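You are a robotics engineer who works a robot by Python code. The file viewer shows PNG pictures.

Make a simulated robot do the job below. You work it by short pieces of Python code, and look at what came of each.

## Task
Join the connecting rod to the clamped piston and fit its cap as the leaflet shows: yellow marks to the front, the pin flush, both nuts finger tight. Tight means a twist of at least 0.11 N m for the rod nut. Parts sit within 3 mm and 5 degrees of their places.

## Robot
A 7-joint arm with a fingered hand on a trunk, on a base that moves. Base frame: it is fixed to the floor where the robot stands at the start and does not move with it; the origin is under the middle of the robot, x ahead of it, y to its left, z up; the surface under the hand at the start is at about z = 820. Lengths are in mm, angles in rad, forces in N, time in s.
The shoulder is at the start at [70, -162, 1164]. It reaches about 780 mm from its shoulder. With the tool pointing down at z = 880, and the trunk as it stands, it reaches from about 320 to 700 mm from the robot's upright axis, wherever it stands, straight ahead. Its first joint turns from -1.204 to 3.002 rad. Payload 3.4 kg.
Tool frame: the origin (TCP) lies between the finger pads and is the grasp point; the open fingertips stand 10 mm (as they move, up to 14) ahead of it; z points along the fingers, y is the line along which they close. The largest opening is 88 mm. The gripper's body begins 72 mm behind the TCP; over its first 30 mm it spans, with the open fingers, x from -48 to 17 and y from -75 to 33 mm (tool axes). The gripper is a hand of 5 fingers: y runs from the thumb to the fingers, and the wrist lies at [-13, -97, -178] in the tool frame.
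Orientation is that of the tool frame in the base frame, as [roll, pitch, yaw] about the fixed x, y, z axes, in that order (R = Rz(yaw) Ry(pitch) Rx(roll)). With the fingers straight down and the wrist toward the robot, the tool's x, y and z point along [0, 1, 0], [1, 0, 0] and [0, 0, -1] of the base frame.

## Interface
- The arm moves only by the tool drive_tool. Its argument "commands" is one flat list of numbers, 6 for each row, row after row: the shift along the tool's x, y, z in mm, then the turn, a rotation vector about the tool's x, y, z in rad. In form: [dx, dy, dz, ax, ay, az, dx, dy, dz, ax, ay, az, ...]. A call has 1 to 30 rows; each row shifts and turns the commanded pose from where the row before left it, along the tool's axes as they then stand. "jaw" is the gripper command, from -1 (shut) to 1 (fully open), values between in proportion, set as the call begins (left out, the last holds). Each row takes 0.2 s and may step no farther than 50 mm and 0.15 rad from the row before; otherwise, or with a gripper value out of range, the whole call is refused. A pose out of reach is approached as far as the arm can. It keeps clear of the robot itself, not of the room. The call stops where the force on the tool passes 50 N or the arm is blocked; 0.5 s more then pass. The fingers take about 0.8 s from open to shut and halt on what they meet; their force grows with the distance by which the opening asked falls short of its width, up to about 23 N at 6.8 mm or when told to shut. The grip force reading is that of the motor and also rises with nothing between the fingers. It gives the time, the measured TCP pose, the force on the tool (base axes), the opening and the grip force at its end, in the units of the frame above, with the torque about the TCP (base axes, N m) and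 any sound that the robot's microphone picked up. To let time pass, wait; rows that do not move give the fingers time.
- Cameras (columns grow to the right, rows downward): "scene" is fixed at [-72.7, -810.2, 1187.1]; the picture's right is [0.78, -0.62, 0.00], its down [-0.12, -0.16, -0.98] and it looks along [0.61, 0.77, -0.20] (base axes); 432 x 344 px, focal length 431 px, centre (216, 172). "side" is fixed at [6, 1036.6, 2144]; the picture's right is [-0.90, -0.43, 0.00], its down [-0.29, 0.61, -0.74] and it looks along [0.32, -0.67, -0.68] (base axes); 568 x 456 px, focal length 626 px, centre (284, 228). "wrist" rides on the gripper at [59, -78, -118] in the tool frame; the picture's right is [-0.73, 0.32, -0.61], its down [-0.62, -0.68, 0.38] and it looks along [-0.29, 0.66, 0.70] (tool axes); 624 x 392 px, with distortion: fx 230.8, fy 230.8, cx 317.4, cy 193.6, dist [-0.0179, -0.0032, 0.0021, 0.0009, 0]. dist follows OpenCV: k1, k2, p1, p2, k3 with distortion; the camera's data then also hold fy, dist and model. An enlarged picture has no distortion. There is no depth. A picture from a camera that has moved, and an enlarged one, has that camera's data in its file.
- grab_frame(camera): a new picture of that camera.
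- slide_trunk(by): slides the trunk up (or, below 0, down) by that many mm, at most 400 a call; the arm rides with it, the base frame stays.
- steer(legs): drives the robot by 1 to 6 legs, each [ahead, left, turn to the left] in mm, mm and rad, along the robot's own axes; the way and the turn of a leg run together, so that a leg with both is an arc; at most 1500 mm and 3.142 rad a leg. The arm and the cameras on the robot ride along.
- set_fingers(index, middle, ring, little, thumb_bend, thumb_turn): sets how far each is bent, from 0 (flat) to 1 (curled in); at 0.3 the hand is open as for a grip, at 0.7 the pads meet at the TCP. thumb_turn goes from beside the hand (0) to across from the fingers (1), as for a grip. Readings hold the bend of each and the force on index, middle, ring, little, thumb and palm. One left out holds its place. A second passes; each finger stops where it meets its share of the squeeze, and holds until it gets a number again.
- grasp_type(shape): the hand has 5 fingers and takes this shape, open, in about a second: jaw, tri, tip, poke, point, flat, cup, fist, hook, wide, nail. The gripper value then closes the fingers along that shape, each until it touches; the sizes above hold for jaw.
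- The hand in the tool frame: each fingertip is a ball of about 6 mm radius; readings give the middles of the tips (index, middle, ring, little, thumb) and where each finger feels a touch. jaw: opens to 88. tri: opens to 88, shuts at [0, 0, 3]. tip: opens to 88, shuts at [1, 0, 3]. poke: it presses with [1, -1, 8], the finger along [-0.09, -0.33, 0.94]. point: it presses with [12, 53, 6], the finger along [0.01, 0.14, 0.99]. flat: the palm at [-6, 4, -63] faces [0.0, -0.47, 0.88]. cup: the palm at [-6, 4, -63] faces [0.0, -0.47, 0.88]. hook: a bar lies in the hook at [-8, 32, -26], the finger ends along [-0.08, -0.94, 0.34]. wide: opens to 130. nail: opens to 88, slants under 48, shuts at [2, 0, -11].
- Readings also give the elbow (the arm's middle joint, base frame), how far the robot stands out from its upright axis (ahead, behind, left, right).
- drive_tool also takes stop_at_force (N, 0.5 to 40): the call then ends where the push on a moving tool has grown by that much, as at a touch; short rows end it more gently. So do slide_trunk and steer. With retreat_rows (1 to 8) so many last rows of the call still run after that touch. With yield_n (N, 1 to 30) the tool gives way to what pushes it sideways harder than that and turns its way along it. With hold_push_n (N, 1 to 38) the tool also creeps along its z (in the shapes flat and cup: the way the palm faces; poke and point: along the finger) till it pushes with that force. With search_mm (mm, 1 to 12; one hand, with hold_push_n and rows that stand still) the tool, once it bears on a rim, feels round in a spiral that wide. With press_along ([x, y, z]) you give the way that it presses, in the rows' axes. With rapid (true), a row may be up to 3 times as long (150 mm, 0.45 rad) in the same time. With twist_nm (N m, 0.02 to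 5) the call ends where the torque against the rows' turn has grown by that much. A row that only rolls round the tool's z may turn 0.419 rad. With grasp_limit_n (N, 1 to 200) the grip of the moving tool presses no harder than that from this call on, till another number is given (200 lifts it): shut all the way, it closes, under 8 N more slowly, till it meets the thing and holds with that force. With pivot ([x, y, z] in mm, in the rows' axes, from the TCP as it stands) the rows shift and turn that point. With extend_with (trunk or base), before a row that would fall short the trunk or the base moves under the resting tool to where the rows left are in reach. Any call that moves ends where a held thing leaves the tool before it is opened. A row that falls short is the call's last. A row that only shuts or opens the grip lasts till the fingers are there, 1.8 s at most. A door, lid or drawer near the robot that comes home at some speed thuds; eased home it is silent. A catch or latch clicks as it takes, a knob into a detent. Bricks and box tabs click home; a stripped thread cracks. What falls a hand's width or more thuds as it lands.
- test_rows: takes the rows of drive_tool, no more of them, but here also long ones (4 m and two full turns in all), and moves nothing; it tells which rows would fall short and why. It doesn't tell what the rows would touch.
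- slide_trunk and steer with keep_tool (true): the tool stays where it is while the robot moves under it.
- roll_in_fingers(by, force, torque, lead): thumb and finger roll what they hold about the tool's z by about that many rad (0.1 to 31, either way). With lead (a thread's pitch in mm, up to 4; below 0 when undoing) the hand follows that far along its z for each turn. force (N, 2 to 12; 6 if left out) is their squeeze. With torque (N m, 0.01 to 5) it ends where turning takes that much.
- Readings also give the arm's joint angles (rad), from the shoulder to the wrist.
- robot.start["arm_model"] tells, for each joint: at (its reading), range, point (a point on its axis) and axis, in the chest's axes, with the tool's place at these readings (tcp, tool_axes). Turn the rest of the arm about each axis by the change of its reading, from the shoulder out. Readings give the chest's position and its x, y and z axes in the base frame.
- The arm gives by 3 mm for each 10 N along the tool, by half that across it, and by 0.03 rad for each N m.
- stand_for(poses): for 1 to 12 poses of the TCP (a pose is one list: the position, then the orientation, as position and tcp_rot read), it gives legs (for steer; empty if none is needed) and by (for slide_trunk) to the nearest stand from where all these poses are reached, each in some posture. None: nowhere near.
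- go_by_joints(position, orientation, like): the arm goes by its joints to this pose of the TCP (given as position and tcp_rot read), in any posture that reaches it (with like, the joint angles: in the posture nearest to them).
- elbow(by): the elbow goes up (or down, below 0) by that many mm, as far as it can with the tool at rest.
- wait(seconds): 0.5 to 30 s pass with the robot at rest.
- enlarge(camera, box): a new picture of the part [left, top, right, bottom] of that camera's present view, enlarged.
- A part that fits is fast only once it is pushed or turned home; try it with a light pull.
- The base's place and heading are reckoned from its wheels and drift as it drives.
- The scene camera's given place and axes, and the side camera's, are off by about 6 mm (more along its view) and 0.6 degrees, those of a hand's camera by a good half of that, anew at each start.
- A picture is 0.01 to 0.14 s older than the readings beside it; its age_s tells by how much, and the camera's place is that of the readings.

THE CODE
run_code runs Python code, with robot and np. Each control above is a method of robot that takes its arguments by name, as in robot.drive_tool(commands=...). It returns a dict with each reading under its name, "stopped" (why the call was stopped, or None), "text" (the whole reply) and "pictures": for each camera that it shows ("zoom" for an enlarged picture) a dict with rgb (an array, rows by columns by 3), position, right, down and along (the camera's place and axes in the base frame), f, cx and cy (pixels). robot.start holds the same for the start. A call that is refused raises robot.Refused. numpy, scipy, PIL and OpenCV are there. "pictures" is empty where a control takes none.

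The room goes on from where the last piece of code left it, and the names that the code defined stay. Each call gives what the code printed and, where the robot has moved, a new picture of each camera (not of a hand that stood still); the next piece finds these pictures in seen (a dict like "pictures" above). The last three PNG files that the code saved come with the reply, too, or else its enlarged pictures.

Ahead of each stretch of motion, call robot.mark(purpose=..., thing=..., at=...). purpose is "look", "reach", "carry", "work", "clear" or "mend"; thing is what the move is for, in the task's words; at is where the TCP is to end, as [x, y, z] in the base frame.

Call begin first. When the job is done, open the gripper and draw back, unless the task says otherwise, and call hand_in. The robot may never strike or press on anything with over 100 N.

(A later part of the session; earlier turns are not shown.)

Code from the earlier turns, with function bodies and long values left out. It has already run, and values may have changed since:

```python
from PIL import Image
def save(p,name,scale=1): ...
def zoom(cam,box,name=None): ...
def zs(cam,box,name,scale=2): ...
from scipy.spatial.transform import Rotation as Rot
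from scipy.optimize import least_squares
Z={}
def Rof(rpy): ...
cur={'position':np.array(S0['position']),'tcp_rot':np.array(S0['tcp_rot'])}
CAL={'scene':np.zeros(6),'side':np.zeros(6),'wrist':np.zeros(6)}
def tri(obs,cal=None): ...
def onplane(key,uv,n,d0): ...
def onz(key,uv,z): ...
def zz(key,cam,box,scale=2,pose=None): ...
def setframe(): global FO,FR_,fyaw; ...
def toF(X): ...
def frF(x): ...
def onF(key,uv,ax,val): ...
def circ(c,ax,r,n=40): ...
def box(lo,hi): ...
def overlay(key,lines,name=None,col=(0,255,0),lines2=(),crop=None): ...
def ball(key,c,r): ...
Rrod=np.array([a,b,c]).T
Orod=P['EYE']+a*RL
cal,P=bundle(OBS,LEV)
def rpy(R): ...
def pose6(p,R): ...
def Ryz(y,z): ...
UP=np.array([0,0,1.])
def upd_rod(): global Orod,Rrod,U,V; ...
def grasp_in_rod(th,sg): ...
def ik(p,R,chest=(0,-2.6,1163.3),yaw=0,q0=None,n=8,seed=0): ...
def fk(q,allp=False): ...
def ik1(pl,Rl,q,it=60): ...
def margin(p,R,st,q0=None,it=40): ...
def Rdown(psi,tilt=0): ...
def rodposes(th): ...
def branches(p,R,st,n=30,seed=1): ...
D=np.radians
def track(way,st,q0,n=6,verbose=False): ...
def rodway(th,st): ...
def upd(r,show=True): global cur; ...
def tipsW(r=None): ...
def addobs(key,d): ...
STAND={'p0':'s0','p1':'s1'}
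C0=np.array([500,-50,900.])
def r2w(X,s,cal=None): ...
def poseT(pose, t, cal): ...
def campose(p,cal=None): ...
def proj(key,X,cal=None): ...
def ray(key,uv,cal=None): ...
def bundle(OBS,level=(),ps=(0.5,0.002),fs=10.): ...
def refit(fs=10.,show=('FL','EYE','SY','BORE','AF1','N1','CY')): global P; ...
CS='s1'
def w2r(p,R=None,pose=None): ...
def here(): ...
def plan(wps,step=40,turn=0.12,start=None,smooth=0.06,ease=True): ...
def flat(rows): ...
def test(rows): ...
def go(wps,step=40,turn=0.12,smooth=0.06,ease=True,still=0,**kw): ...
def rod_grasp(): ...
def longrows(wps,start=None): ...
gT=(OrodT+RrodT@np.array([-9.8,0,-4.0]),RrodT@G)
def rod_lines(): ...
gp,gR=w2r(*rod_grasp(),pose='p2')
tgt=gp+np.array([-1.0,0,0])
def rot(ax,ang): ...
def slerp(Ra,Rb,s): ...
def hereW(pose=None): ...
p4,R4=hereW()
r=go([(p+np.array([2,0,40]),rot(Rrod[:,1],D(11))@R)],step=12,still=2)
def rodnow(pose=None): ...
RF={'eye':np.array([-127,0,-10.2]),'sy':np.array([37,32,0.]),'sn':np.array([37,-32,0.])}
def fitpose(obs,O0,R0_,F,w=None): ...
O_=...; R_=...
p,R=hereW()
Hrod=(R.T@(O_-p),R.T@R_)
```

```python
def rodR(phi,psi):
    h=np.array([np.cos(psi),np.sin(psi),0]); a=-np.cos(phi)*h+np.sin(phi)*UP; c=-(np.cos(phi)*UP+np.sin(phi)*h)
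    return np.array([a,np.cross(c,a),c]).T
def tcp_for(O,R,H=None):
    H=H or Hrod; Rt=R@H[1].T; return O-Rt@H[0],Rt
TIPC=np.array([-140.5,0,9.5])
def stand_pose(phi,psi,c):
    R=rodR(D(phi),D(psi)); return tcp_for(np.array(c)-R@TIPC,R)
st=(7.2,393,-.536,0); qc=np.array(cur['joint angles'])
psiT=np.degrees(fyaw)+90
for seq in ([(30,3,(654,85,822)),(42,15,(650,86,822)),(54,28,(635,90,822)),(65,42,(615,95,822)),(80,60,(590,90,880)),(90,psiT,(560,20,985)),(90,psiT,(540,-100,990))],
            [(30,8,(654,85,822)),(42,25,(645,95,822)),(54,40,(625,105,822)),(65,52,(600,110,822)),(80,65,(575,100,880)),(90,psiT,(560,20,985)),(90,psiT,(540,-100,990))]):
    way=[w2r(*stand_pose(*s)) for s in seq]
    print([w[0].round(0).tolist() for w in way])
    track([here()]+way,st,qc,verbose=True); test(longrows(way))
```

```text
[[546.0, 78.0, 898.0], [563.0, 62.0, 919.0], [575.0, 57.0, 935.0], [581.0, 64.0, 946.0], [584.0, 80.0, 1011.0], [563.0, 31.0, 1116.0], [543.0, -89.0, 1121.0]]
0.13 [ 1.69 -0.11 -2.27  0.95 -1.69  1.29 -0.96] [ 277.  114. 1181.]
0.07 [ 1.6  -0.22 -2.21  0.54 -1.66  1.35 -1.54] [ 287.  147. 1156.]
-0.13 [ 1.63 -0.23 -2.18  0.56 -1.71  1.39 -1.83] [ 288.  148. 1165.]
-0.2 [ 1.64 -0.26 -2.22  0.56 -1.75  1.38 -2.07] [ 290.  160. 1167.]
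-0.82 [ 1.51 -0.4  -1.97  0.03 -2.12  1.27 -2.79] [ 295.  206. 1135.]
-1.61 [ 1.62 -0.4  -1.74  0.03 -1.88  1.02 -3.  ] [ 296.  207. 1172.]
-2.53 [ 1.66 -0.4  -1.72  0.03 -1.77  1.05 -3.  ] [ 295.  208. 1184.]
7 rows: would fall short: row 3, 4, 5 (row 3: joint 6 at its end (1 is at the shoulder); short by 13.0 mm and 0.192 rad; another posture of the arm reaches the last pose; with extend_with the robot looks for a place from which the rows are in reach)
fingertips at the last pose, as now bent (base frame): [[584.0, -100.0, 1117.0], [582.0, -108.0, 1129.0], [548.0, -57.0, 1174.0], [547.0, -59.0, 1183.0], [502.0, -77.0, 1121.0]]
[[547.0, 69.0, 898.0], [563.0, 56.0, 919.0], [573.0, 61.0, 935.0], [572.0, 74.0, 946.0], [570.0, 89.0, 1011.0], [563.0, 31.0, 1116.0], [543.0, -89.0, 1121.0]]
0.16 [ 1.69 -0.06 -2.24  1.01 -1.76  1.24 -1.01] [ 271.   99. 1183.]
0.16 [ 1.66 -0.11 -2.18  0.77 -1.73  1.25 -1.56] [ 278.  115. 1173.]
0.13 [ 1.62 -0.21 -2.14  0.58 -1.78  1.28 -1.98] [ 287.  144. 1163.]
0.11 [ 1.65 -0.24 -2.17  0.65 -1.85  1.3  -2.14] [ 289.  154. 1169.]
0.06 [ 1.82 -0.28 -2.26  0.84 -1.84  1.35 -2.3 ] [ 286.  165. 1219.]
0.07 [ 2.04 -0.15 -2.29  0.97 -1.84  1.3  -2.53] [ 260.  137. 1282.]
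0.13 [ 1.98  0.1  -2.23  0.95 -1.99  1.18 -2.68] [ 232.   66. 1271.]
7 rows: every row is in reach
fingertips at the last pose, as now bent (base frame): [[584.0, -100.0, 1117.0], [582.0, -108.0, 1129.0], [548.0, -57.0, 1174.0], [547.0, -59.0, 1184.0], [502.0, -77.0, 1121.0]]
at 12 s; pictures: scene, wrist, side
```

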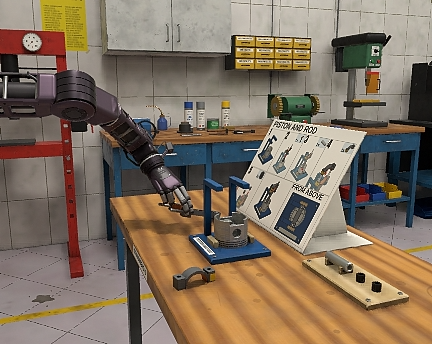

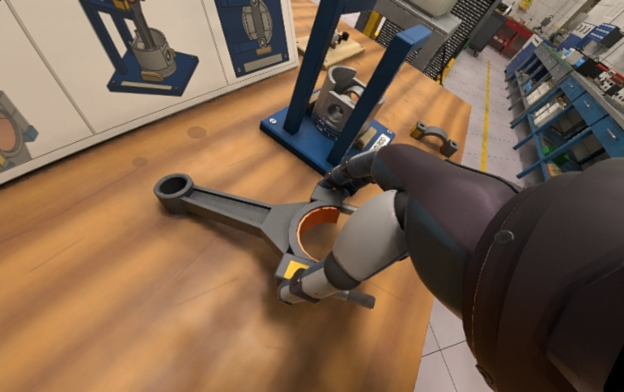

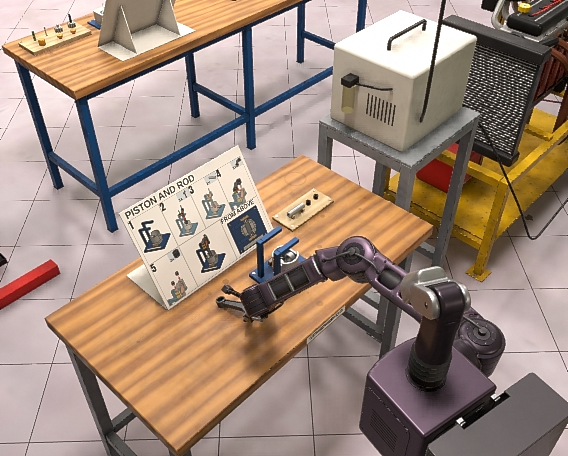

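```python
seq=[(30,8,(652,86,823)),(42,25,(641,96,823.5)),(54,40,(621,106,824)),(66,53,(596,110,827)),(80,65,(570,102,860))]
way=[w2r(*stand_pose(*s)) for s in seq]
rows,_=plan(way,step=25,turn=0.095,smooth=0.03); test(rows)
r=go(way,step=25,turn=0.095,smooth=0.03,still=2)
print(r['text'])
STAND['p6']='s1'
zz('w6_rod','wrist',[130,130,400,345],2,pose='p6')
O_,R_=rodnow()
overlay('w6_rod',[l@R_.T+O_ for l in rod_lines()],name='w6_rod.png')
```

```text
20 rows: every row is in reach
fingertips at the last pose, as now bent (base frame): [[604.0, 77.0, 987.0], [600.0, 66.0, 998.0], [569.0, 114.0, 1049.0], [568.0, 111.0, 1058.0], [525.0, 109.0, 991.0]]
{'stopped': None, 'clock': 17.3, 'position': [565.3, 91.3, 994.6], 'tcp_rot': [3.121, 0.757, 1.107], 'force': [0.2, 0.1, -5.5], 'wrist_torque': [0.0, 0.02, 0.01], 'gripper_width': 74.0, 'finger_force': 23.2}
err [0.5 0.1 3.2] [-2. -3. -4.] q [1.759, -0.241, -2.15, 0.883, -1.986, 1.419, -2.258]
clock: 17.3
position: [565.3, 91.3, 994.6]
tcp_rot: [3.121, 0.757, 1.107]
force: [0.2, 0.1, -5.5]
mean force: [0.16, -0.04, -5.09]
wrist_torque: [0.0, 0.02, 0.01]
gripper_width: 74.0
finger_force: 23.2
shape: tri
bend: [0.36, 0.36, 1.0, 1.0, 0.37, 0.98]
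finger forces: [12.5, 11.1, 0.0, 0.0, 23.4, 0.0]
fingertips: [[7.7, 42.5, 3.0], [-6.8, 43.4, 2.7], [-22.2, -3.8, -54.5], [-31.1, -4.1, -58.8], [1.2, -42.1, 3.0]]
touch: [[7.8, 40.0, 1.3], [-6.4, 40.1, 3.0], -, -, [1.0, -40.6, -4.1]]
joint angles: [1.759, -0.241, -2.15, 0.883, -1.986, 1.419, -2.258]
elbow: [284.4, 154.9, 1205.9]
joints allow a turn about the tool's z of: [0.175, -0.524]
trunk travel left (down, up): [-650.0, 290.0]
robot x, y, heading: [8.2, 389.5, -0.532]
stands out: [695.0, 261.0, 261.0, 261.0]
chest position: [8.2, 392.7, 1163.5]
chest axes: [[0.8597, -0.5109, -0.002], [0.5109, 0.8597, 0.0003], [0.0016, -0.0013, 1.0]]
at 17 s; pictures: scene, wrist, side, w6_rod.png
```

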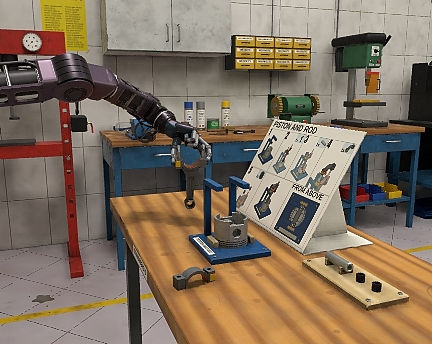

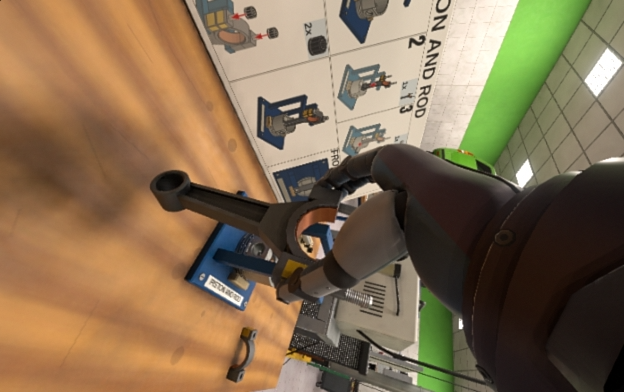

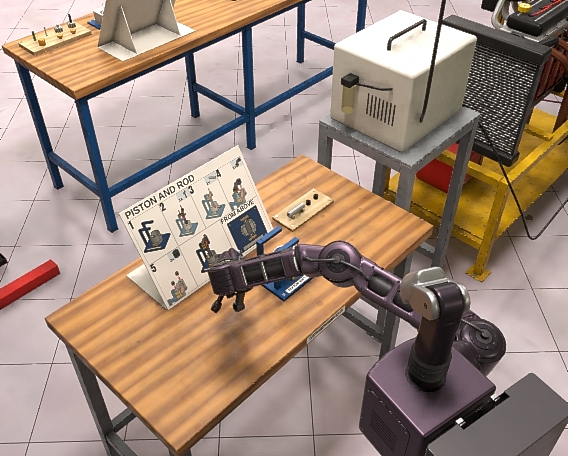

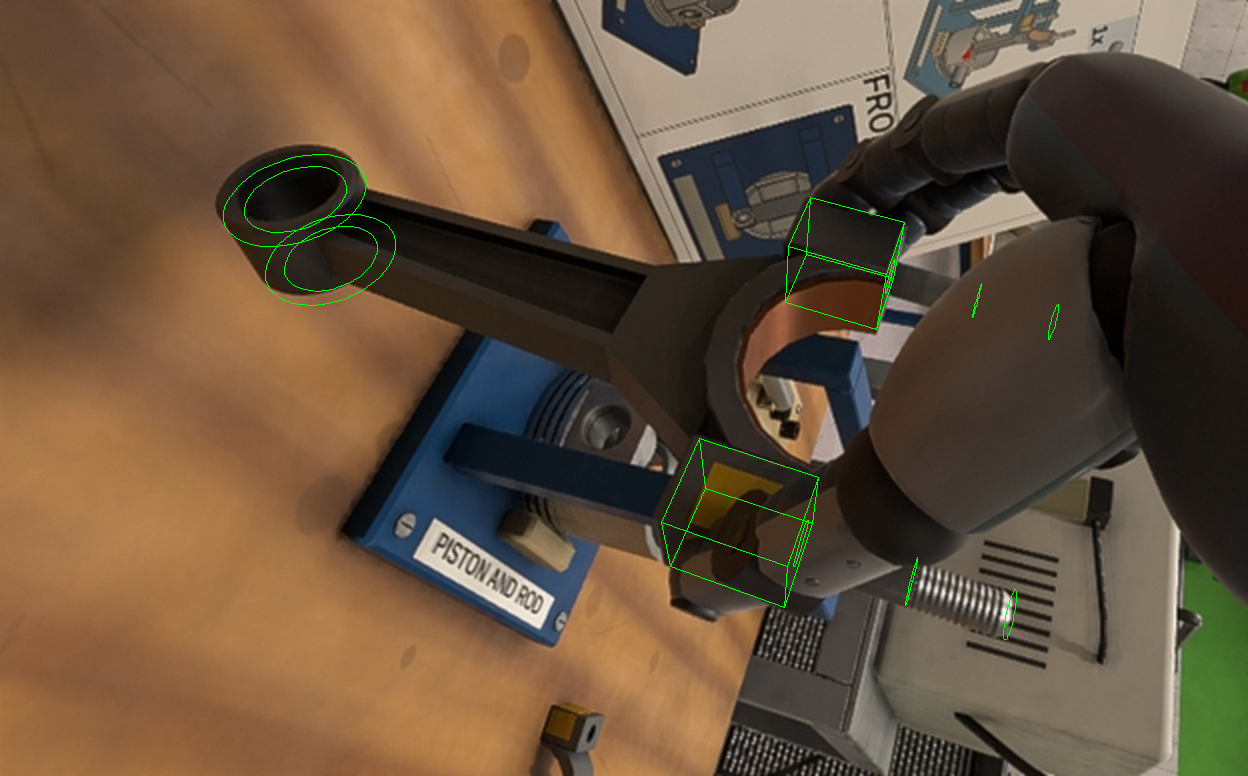

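```python
O_,R_=fitpose({'w6_rod':{'eye':(290,191),'sy':(1010,616),'r1':(646,276),'r2':(612,331),'y1':(716,462),'y2':(693,524)}},*rodnow(),RF)
p,R=hereW(); print((R.T@(O_-p),R.T@R_),Hrod)
Hrod=(Hrod[0],rot([0,1,0],0.0)@slerp(Hrod[1],R.T@R_,0.6))
U=FR_[:,0];V=FR_[:,1]
RrodT=np.array([UP,-U,-V]).T
uc=(toF(P['PF'])[0]+toF(P['PB'])[0])/2; vc=(toF(P['PB'])[1]+toF(P['PBL'])[1])/2; zb=P['BORE'][2]
print('piston centre',uc,vc,zb,'arm top',P['AF1'][2])
OrodT=frF([uc,vc,zb+127])
def rodT(dz,dv=0,du=0): return w2r(*tcp_for(OrodT+UP*dz+V*dv+U*du,RrodT))
w1=w2r(*stand_pose(86,70,(552,75,965)))
way=[w1,rodT(140,85,-5),rodT(140,15),rodT(115),rodT(55)]
print([w[0].round(0).tolist() for w in way])
rows,path=plan(way,step=30,turn=0.1,smooth=0.035); test(rows)
for pp,RR in path:
    O_=r2w(pp,'s1')+RR@Hrod[0]; print(toF(O_+RR@Hrod[1]@np.array([-141,0,0])).round(0),end=' ')
```

```text
fit rms mm 0.18 [ 0.5  1.8  0.1  4.4 -4.4  3.1]
(array([-7.961, -0.396, -4.461]), array([[-0.806, -0.016, -0.592],
       [ 0.011, -1.   ,  0.011],
       [-0.592,  0.002,  0.806]])) (array([-9.242, -0.028, -3.13 ]), array([[-0.802, -0.015, -0.597],
       [ 0.013, -1.   ,  0.008],
       [-0.597, -0.001,  0.803]]))
piston centre 5.161395235278527 -4.823230998304766 868.7128128965193 arm top 972.1057637305139
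[[552.0, 77.0, 1097.0], [560.0, -17.0, 1126.0], [543.0, -85.0, 1126.0], [539.0, -99.0, 1101.0], [539.0, -99.0, 1041.0]]
15 rows: every row is in reach
fingertips at the last pose, as now bent (base frame): [[580.0, -110.0, 1033.0], [577.0, -118.0, 1045.0], [544.0, -67.0, 1091.0], [543.0, -69.0, 1101.0], [498.0, -87.0, 1038.0]]
[-25. 208. 864.] [-26. 205. 875.] [-29. 198. 895.] [-31. 190. 922.] [-34. 181. 948.] [-31. 165. 967.] [-22. 139. 977.] [-12. 112. 985.] [ -3.  85. 992.] [  2.  58. 995.] [  4.  30. 994.] [  5.   7. 986.] [  5.  -3. 963.] [  5.  -5. 936.] [  5.  -5. 918.] [  5.  -5. 910.]
at 17 s; pictures: scene, wrist, side
```

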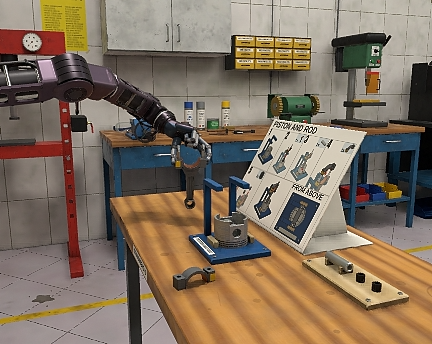

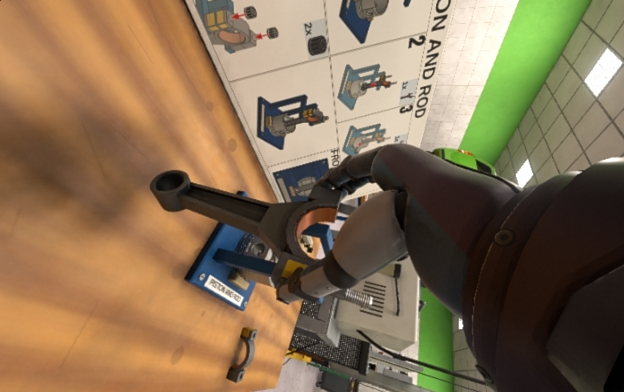

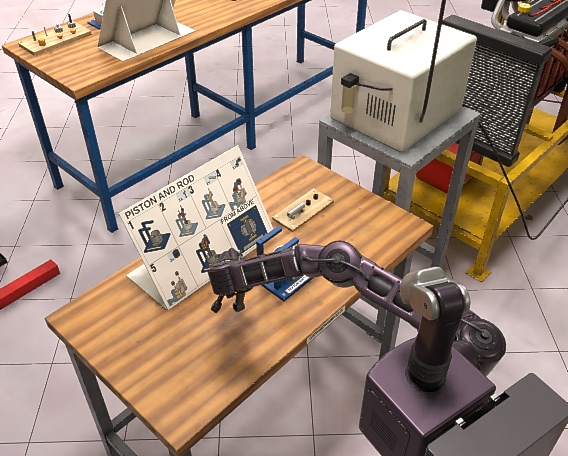

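```python
way=[w1,rodT(140,85,-5),rodT(140,15),rodT(115),rodT(42)]
r=go(way,step=26,turn=0.09,smooth=0.035,still=2)
STAND['p7']='s1'
zz('w7_rod','wrist',[130,130,400,345],2,pose='p7')
O_,R_=rodnow()
overlay('w7_rod',[l@R_.T+O_ for l in rod_lines()],name='w7_rod.png')
zz('sc7','scene',[180,140,280,250],3,pose='p7')
overlay('sc7',[l@R_.T+O_ for l in rod_lines()],name='sc7.png')
zz('sd7','side',[245,205,325,290],2,pose='p7')
overlay('sd7',[l@R_.T+O_ for l in rod_lines()],name='sd7.png')
```

```text
{'stopped': None, 'clock': 21.9, 'position': [538.1, -97.7, 1026.9], 'tcp_rot': [3.128, 0.934, 1.239], 'force': [0.5, -0.4, -5.0], 'wrist_torque': [0.01, -0.03, 0.02], 'gripper_width': 74.8, 'finger_force': 23.1}
err [-0.5  1.7 -1.5] [2. 3. 3.] q [1.808, 0.134, -2.215, 1.009, -2.192, 1.169, -2.51]
at 22 s; pictures: scene, wrist, side, w7_rod.png, sc7.png, sd7.png
```

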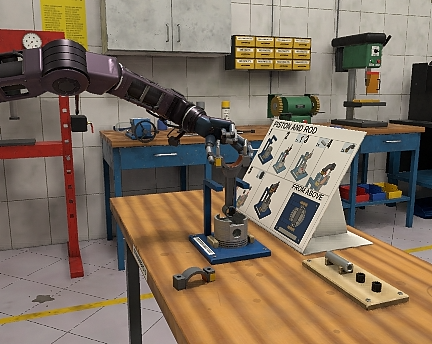

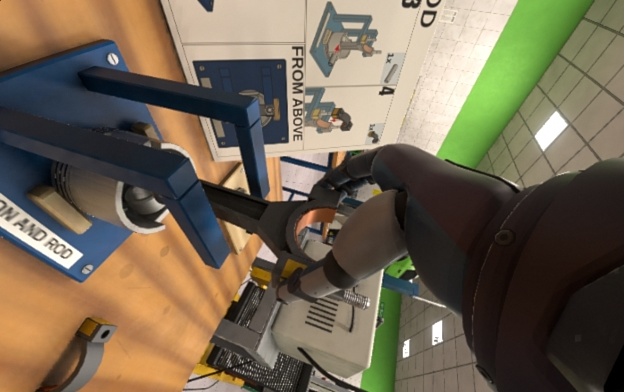

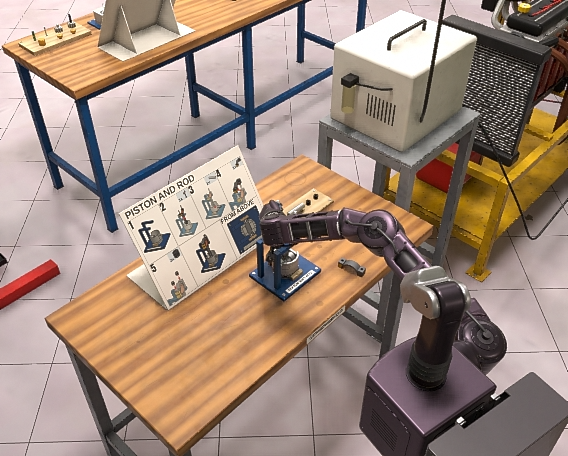

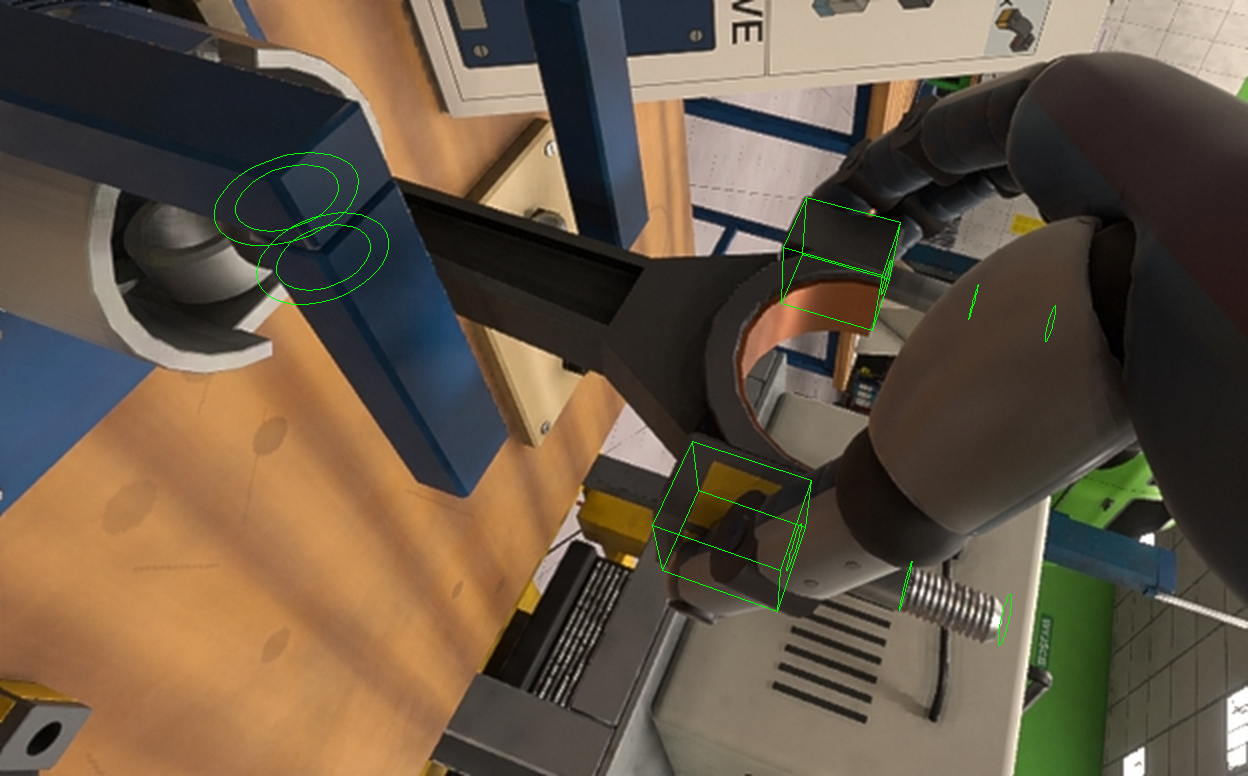

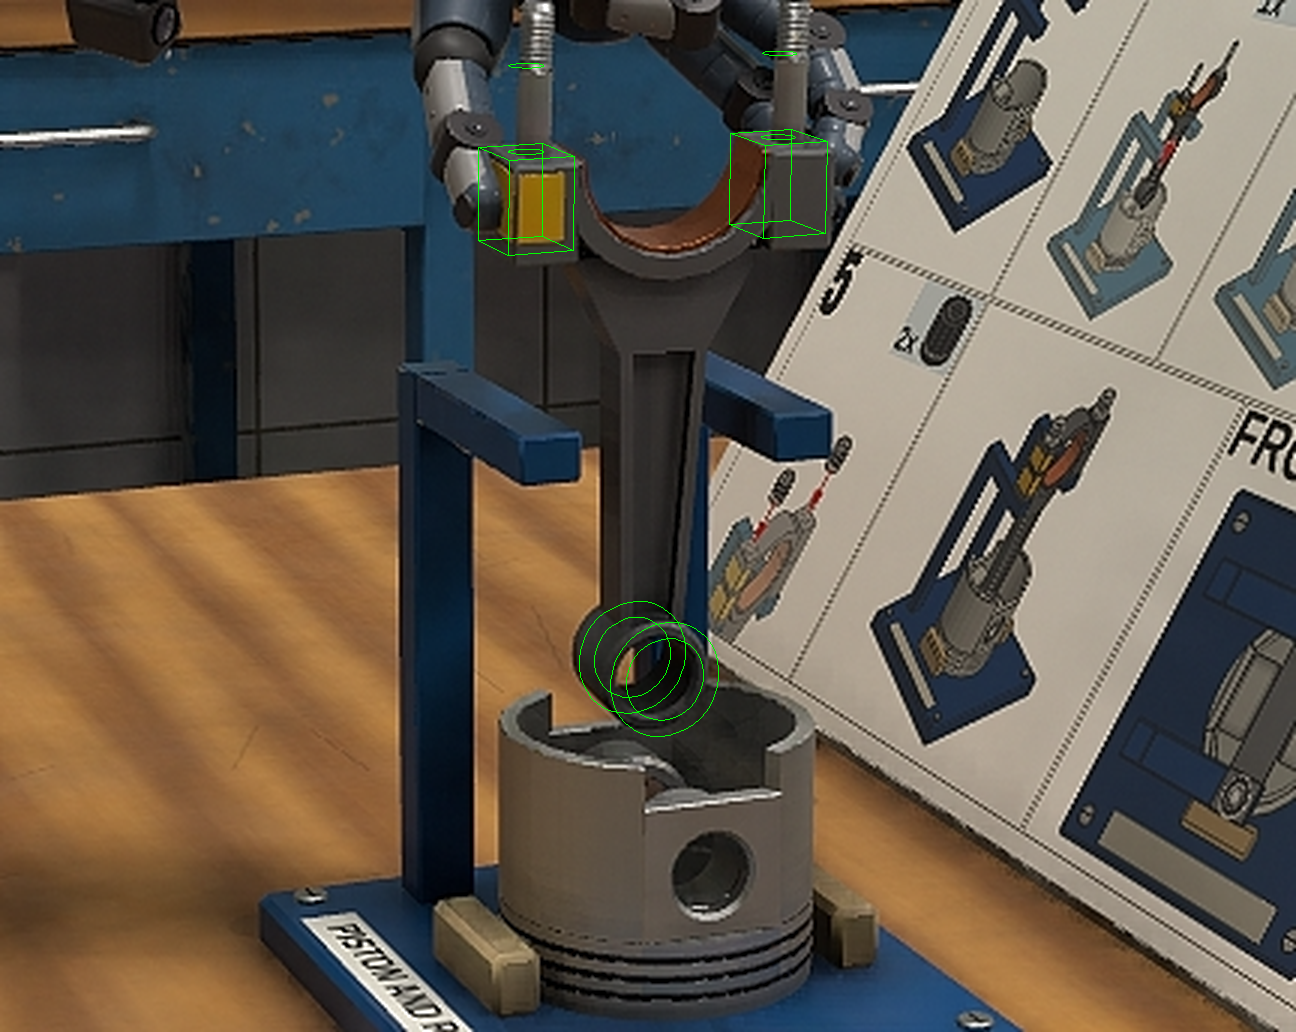

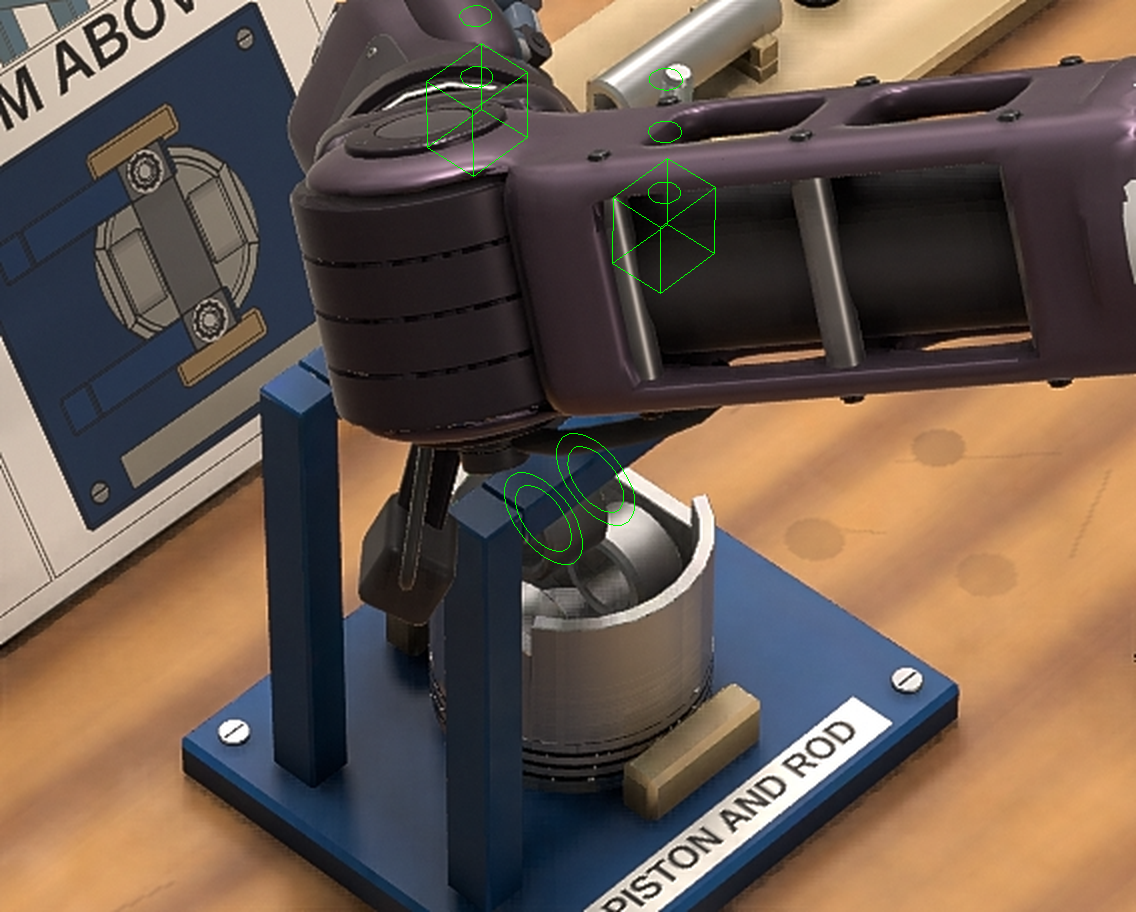

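```python
def bright(key,g=0.6,name=None):
    p=Z[key]; a=(np.asarray(p['rgb'])/255.)**g*255
    im=Image.fromarray(a.astype(np.uint8)); s=p['scale']; im.resize((im.width*s,im.height*s),Image.LANCZOS).save(name or key+'.png')
zz('sc7a','scene',[200,125,264,190],3,pose='p7'); bright('sc7a')
zz('sc7b','scene',[205,180,257,240],3,pose='p7'); bright('sc7b')
zz('w7_fix','wrist',[0,30,300,340],2,pose='p7'); bright('w7_fix',0.75)
k='w7_fix';print({n:proj(k,P[n]).round(0).tolist() for n in P if np.all(proj(k,P[n])>0) and np.all(proj(k,P[n])<[1248,776])})
k='w7_rod';print({n:proj(k,P[n]).round(0).tolist() for n in P if np.all(proj(k,P[n])>0) and np.all(proj(k,P[n])<[1248,776])})
```

```text
{'FR': [272.0, 594.0], 'BL': [329.0, 98.0], 'BR': [490.0, 390.0], 'T1': [591.0, 423.0], 'T2': [641.0, 363.0], 'T3': [638.0, 545.0], 'T4': [672.0, 490.0], 'N1': [658.0, 481.0], 'N2': [665.0, 503.0], 'CY': [313.0, 747.0], 'AF1': [587.0, 592.0], 'AF2': [614.0, 551.0], 'AB1': [687.0, 437.0], 'AB2': [704.0, 412.0], 'PF': [460.0, 498.0], 'PB': [521.0, 432.0], 'PFl': [439.0, 492.0], 'PBl': [502.0, 428.0], 'PBL': [449.0, 300.0], 'BORE': [436.0, 444.0]}
{'BR': [321.0, 190.0], 'T1': [476.0, 240.0], 'T2': [552.0, 150.0], 'T3': [548.0, 428.0], 'T4': [600.0, 343.0], 'N1': [578.0, 329.0], 'N2': [589.0, 364.0], 'CY': [51.0, 737.0], 'AF1': [469.0, 499.0], 'AF2': [511.0, 436.0], 'AB1': [622.0, 263.0], 'AB2': [648.0, 224.0], 'PF': [276.0, 355.0], 'PB': [369.0, 255.0], 'PFl': [243.0, 346.0], 'PBl': [339.0, 249.0], 'PBL': [258.0, 53.0], 'BORE': [238.0, 274.0]}
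at 22 s; pictures: sc7a.png, sc7b.png, w7_fix.png
```

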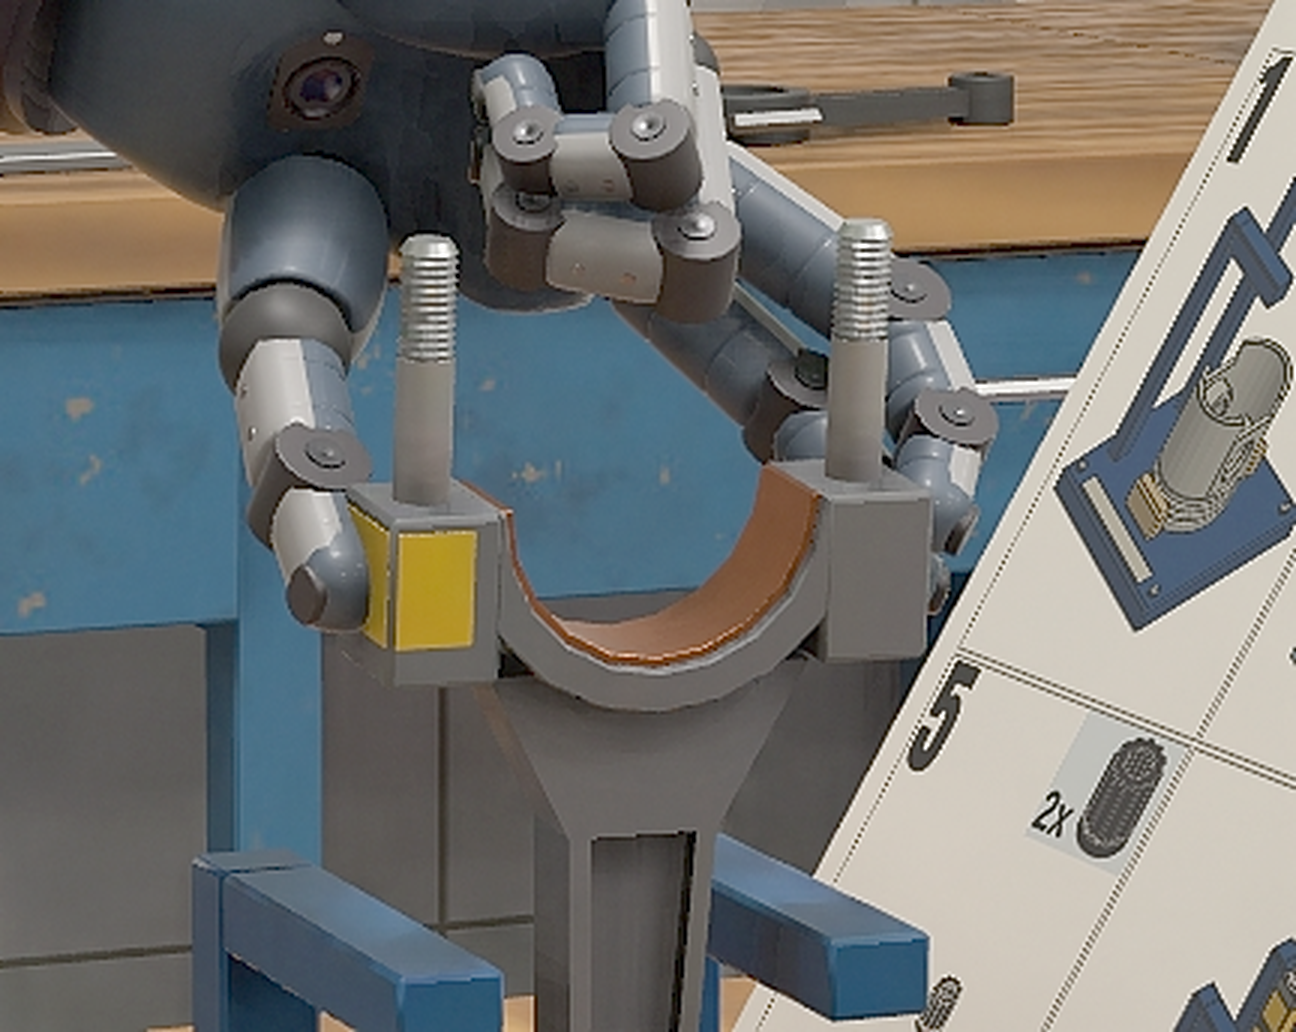

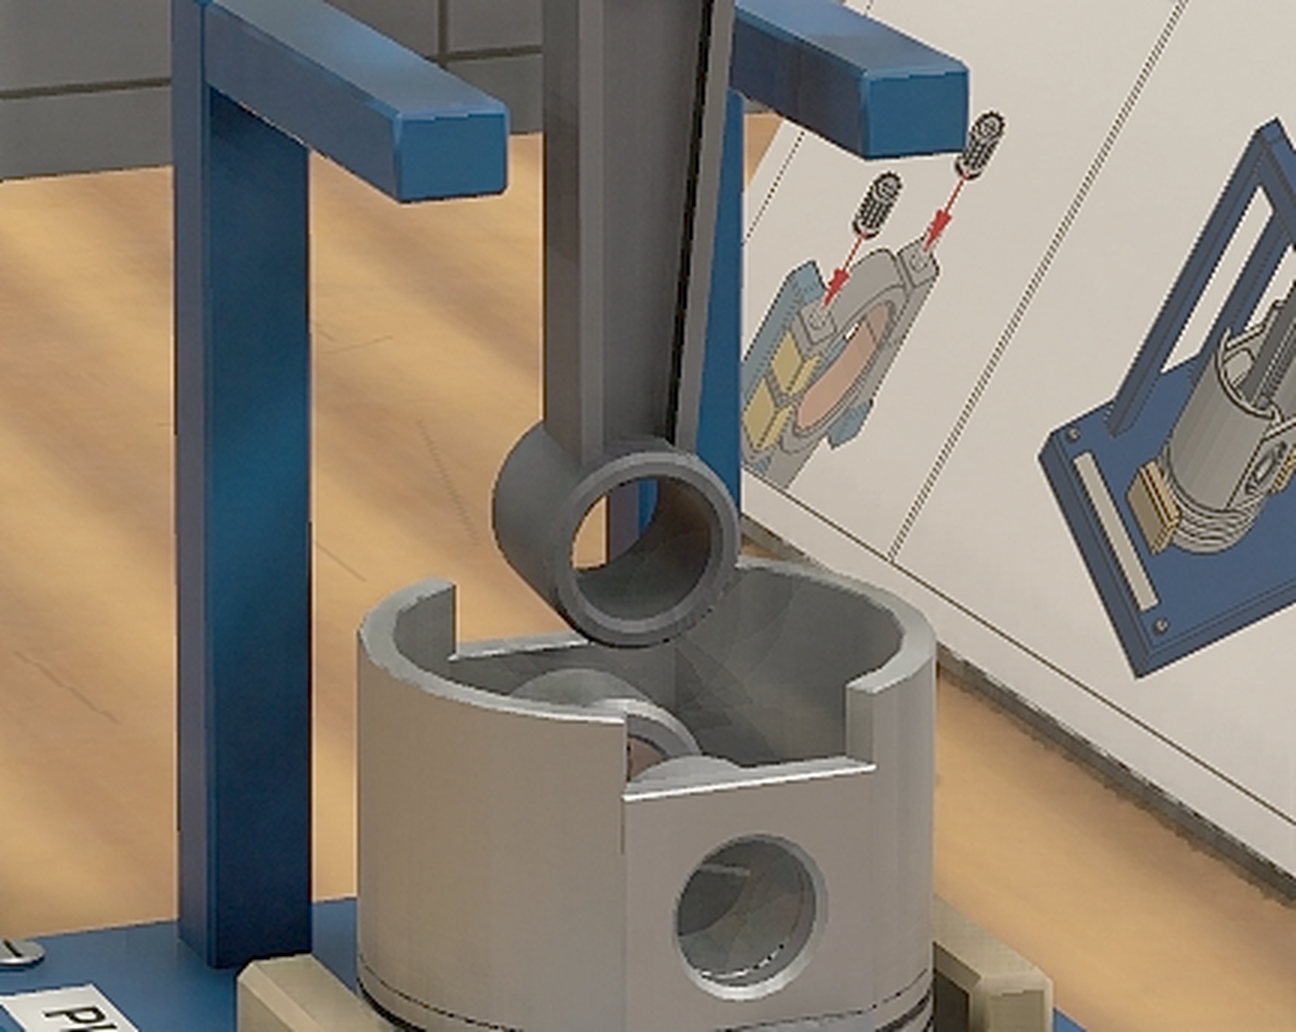

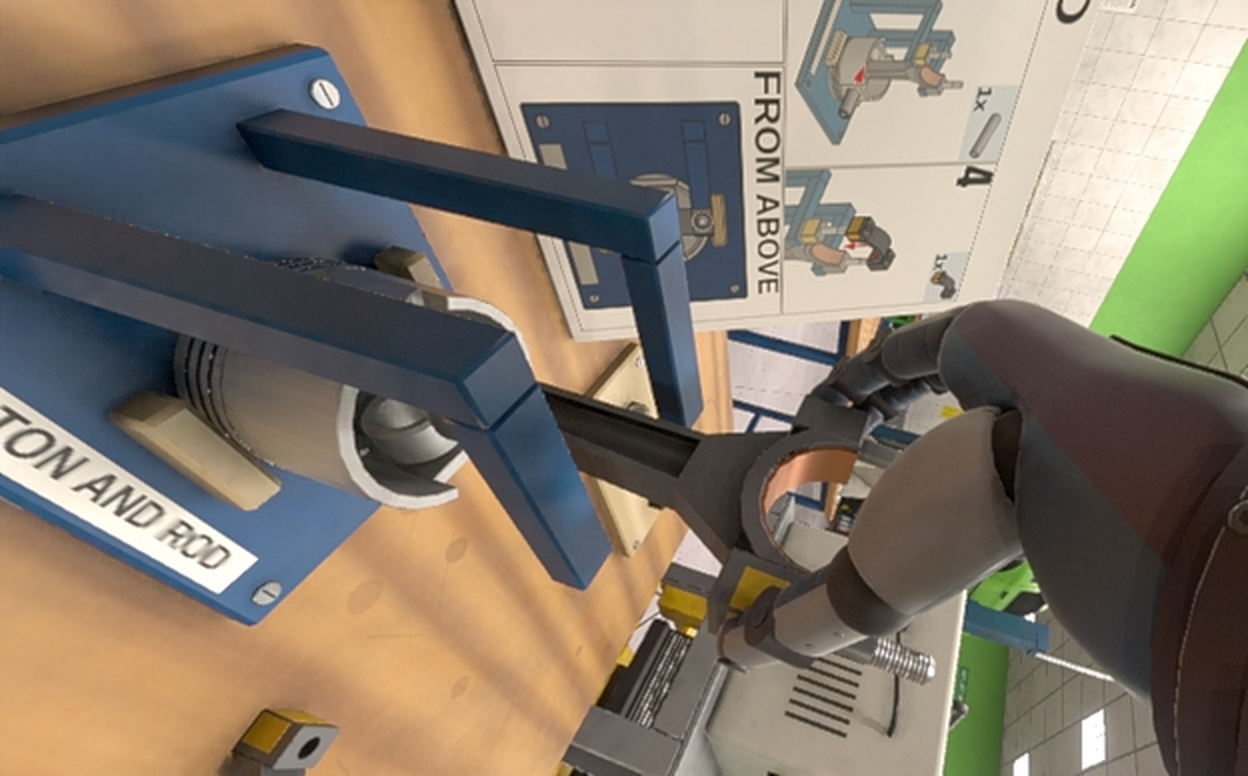

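```python
addobs('w7_fix',{'FR':(266,593),'BL':(325,94),'CY':(309,747)})
addobs('w7_rod',{'T2':(549,149),'T3':(545,428),'CY':(45,737),'AF1':(466,497),'AF2':(508,434),'AB2':(648,221),'PF':(272,352)})
refit(0.01); U=FR_[:,0];V=FR_[:,1]
RF['eye2']=np.array([-127,0,10.2]); RF['r1m']=RF['r1']*[1,1,-1]; RF['r2m']=RF['r2']*[1,1,-1]
O_,R_=fitpose({'w7_rod':{'sy':(1001,618),'r1':(644,268),'r2':(608,325),'y1':(714,462),'y2':(691,524)},
  'sc7a':{'sy':(429,239),'sn':(864,223),'r2m':(592,838),'r1m':(695,832)},'sc7b':{'eye2':(647,549)},'sd7':{'sy':(678,74)}},*rodnow('p7'),RF)
def rodrep(O_,R_):
    print('big end',toF(O_).round(1),'eye',toF(O_+R_@[-127,0,0]).round(1),'rot err deg (u,v,z)',np.degrees(Rot.from_matrix(FR_.T@R_@RrodT.T@FR_).as_rotvec()).round(2))
uc=(toF(P['PF'])[0]+toF(P['PB'])[0])/2; vc=(toF(P['PB'])[1]+toF(P['PBL'])[1])/2; zb=P['BORE'][2]
RrodT=np.array([UP,-U,-V]).T; OrodT=frF([uc,vc,zb+127]); print(uc,vc,zb)
rodrep(O_,R_)
def fix_lines(gap=12):
    L=[circ((uc,vc+s*d,zb),(0,1,0),r) for s in(1,-1) for d,r in((gap,15),(gap,10.3),(33.5,10.3))]
    for s in(1,-1): L+=box((uc+s*32-7.5,-18,P['AF1'][2]-10),(uc+s*32+7.5,45,P['AF1'][2]+.2))
    return [frF(l) for l in L]
overlay('sd_pis',fix_lines()); overlay('wr_pis',fix_lines())
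overlay('sc7b',[l@R_.T+O_ for l in rod_lines()],lines2=fix_lines())
```

```text
rms 0.491864608522665 max 1.971256673229398
[534.925 -94.776   0.   ] [-17.955 -17.997]
scene [-1.6  3.7  4.4] [6.7 3.1 1.6]
side [ 1.5 -2.   0.7] [ 1.4  1.  -0.3]
wrist [ -1.8   0.8 -10.6] [-2.7  5.6  3.7]
p0 [ 0.   0.  -0.2] [0.5 0.2 0.2]
p1 [0.4 0.2 0.2] [ 0.3  0.1 -0.4]
p2 [-0.3  0.3 -0.1] [ 0.1  0.1 -0.6]
p7 [-0.1 -0.5  0.1] [-1.7 -0.3  1. ]
s1 [0.8 0.8 0. ] [-0.   0.   0.1]
f [ 0.  0. -0.] [-0.  0. -0.]
FL [500.1 -10.9 836.3] [-59.   69.  836.3] 0.29
EYE [648.8  83.  842.4] [ 53.5 204.3 842.4] 0.34
SY [489.5 131.1 831.8] [-112.9  200.8  831.8] 0.33
BORE [ 528.1 -133.5  868.6] [  5.4 -38.9 868.6] 0.02
AF1 [ 496.7 -101.   972. ] [-34.5 -17.8 972. ] 0.42
N1 [ 596.4 -397.7  847. ] [ 152.  -269.2  847. ] 0.72
CY [ 400.  -198.   842.8] [ -96.5 -139.8  842.8] 0.36
fit rms mm 0.36 [  0.4  -1.5  -1.   79.2 -25.7 -18.9]
5.198492576761289 -4.850578804309084 868.5749351673035
big end [   5.3   -5.4 1035.3] eye [  5.    5.  908.7] rot err deg (u,v,z) [ 4.74  0.16 -0.86]
at 22 s; pictures: o_sd_pis.png, o_wr_pis.png, o_sc7b.png
```

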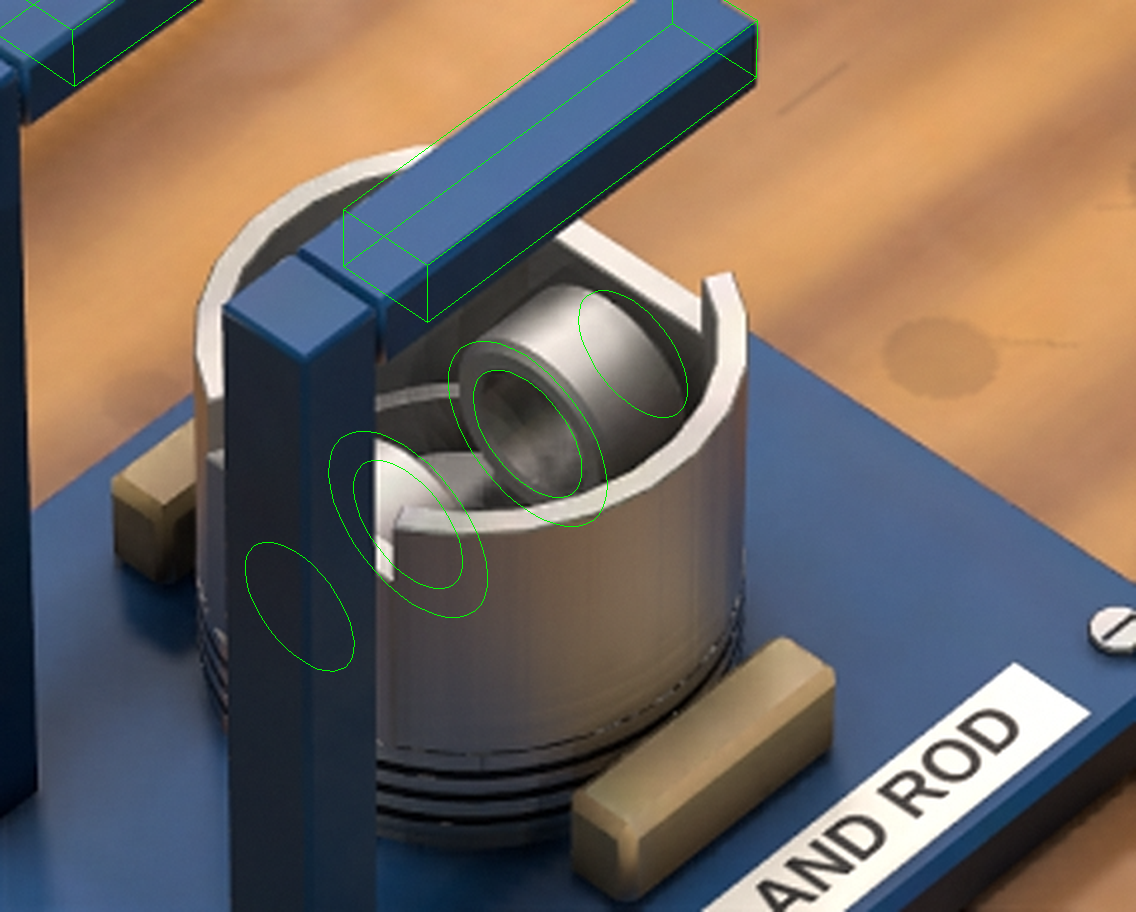

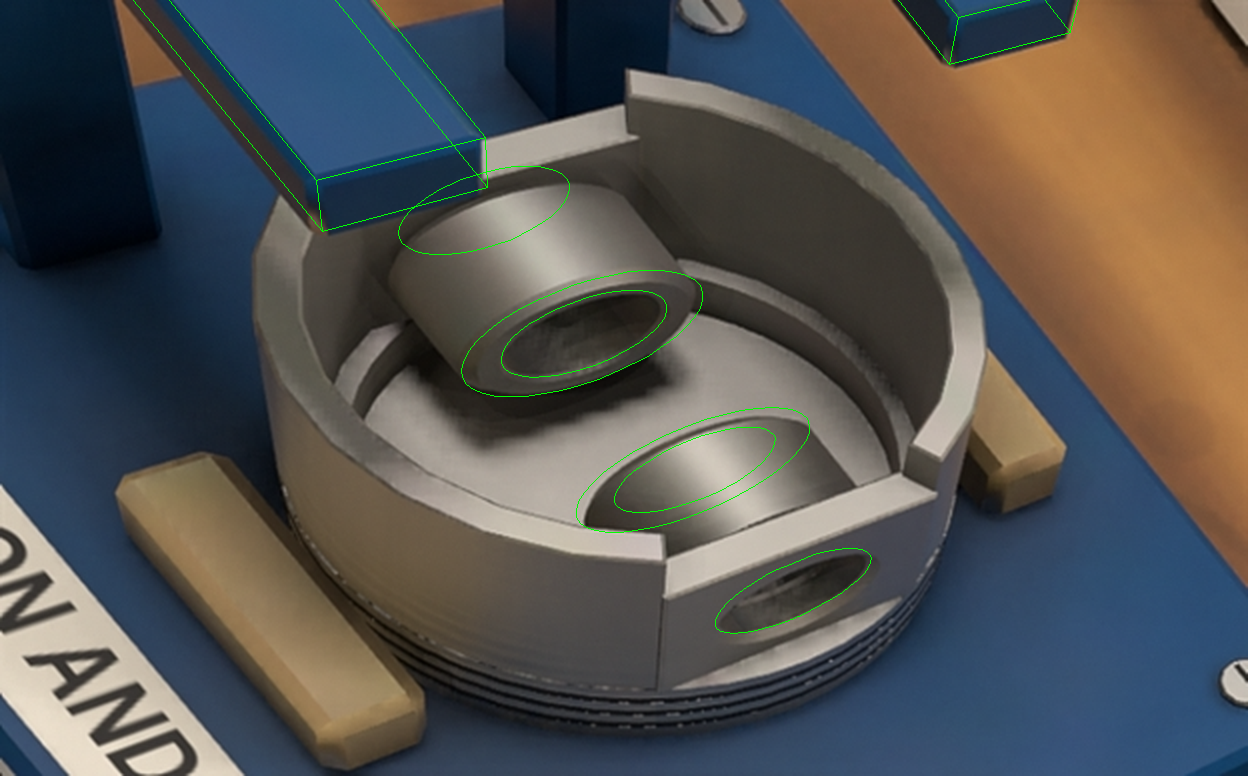

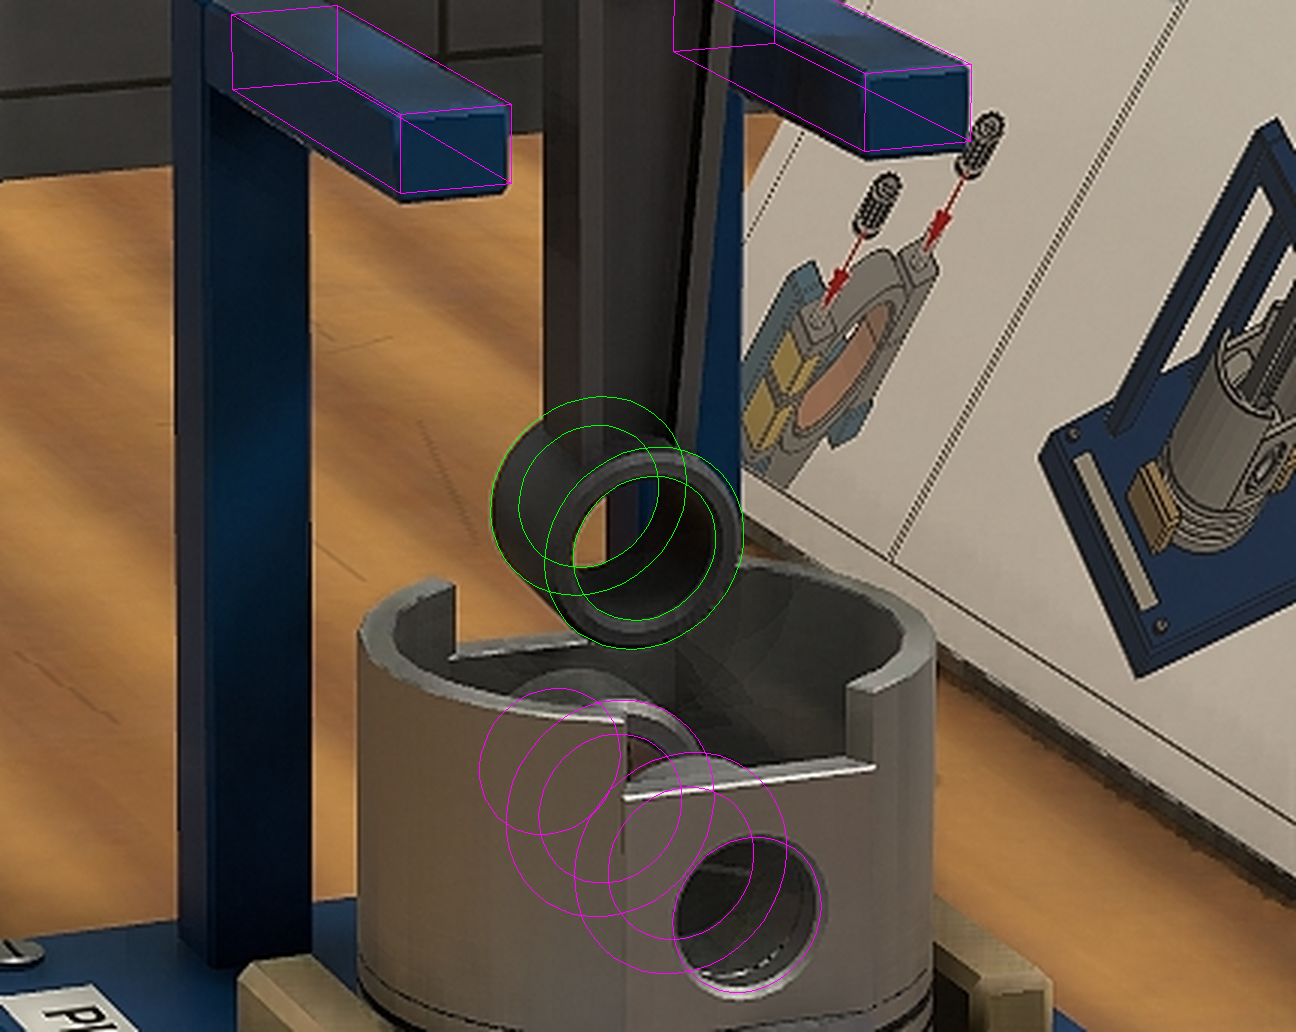

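```python
zz('sd7b','side',[272,240,302,266],2,pose='p7')
Z['sd7b']['rgb']=((np.asarray(Z['sd7b']['rgb'])/255.)**0.6*255).astype(np.uint8)
overlay('sd7b',[l@R_.T+O_ for l in rod_lines()],name='sd7b.png')
overlay('w7_rod',[l@R_.T+O_ for l in rod_lines()]+[np.array([RF[a],RF[b]])@R_.T+O_ for a,b in(('k1','k2'),('r1','r2'))])
overlay('sc7a',[l@R_.T+O_ for l in rod_lines()])
```

```text
at 22 s; pictures: sd7b.png, o_w7_rod.png, o_sc7a.png
```

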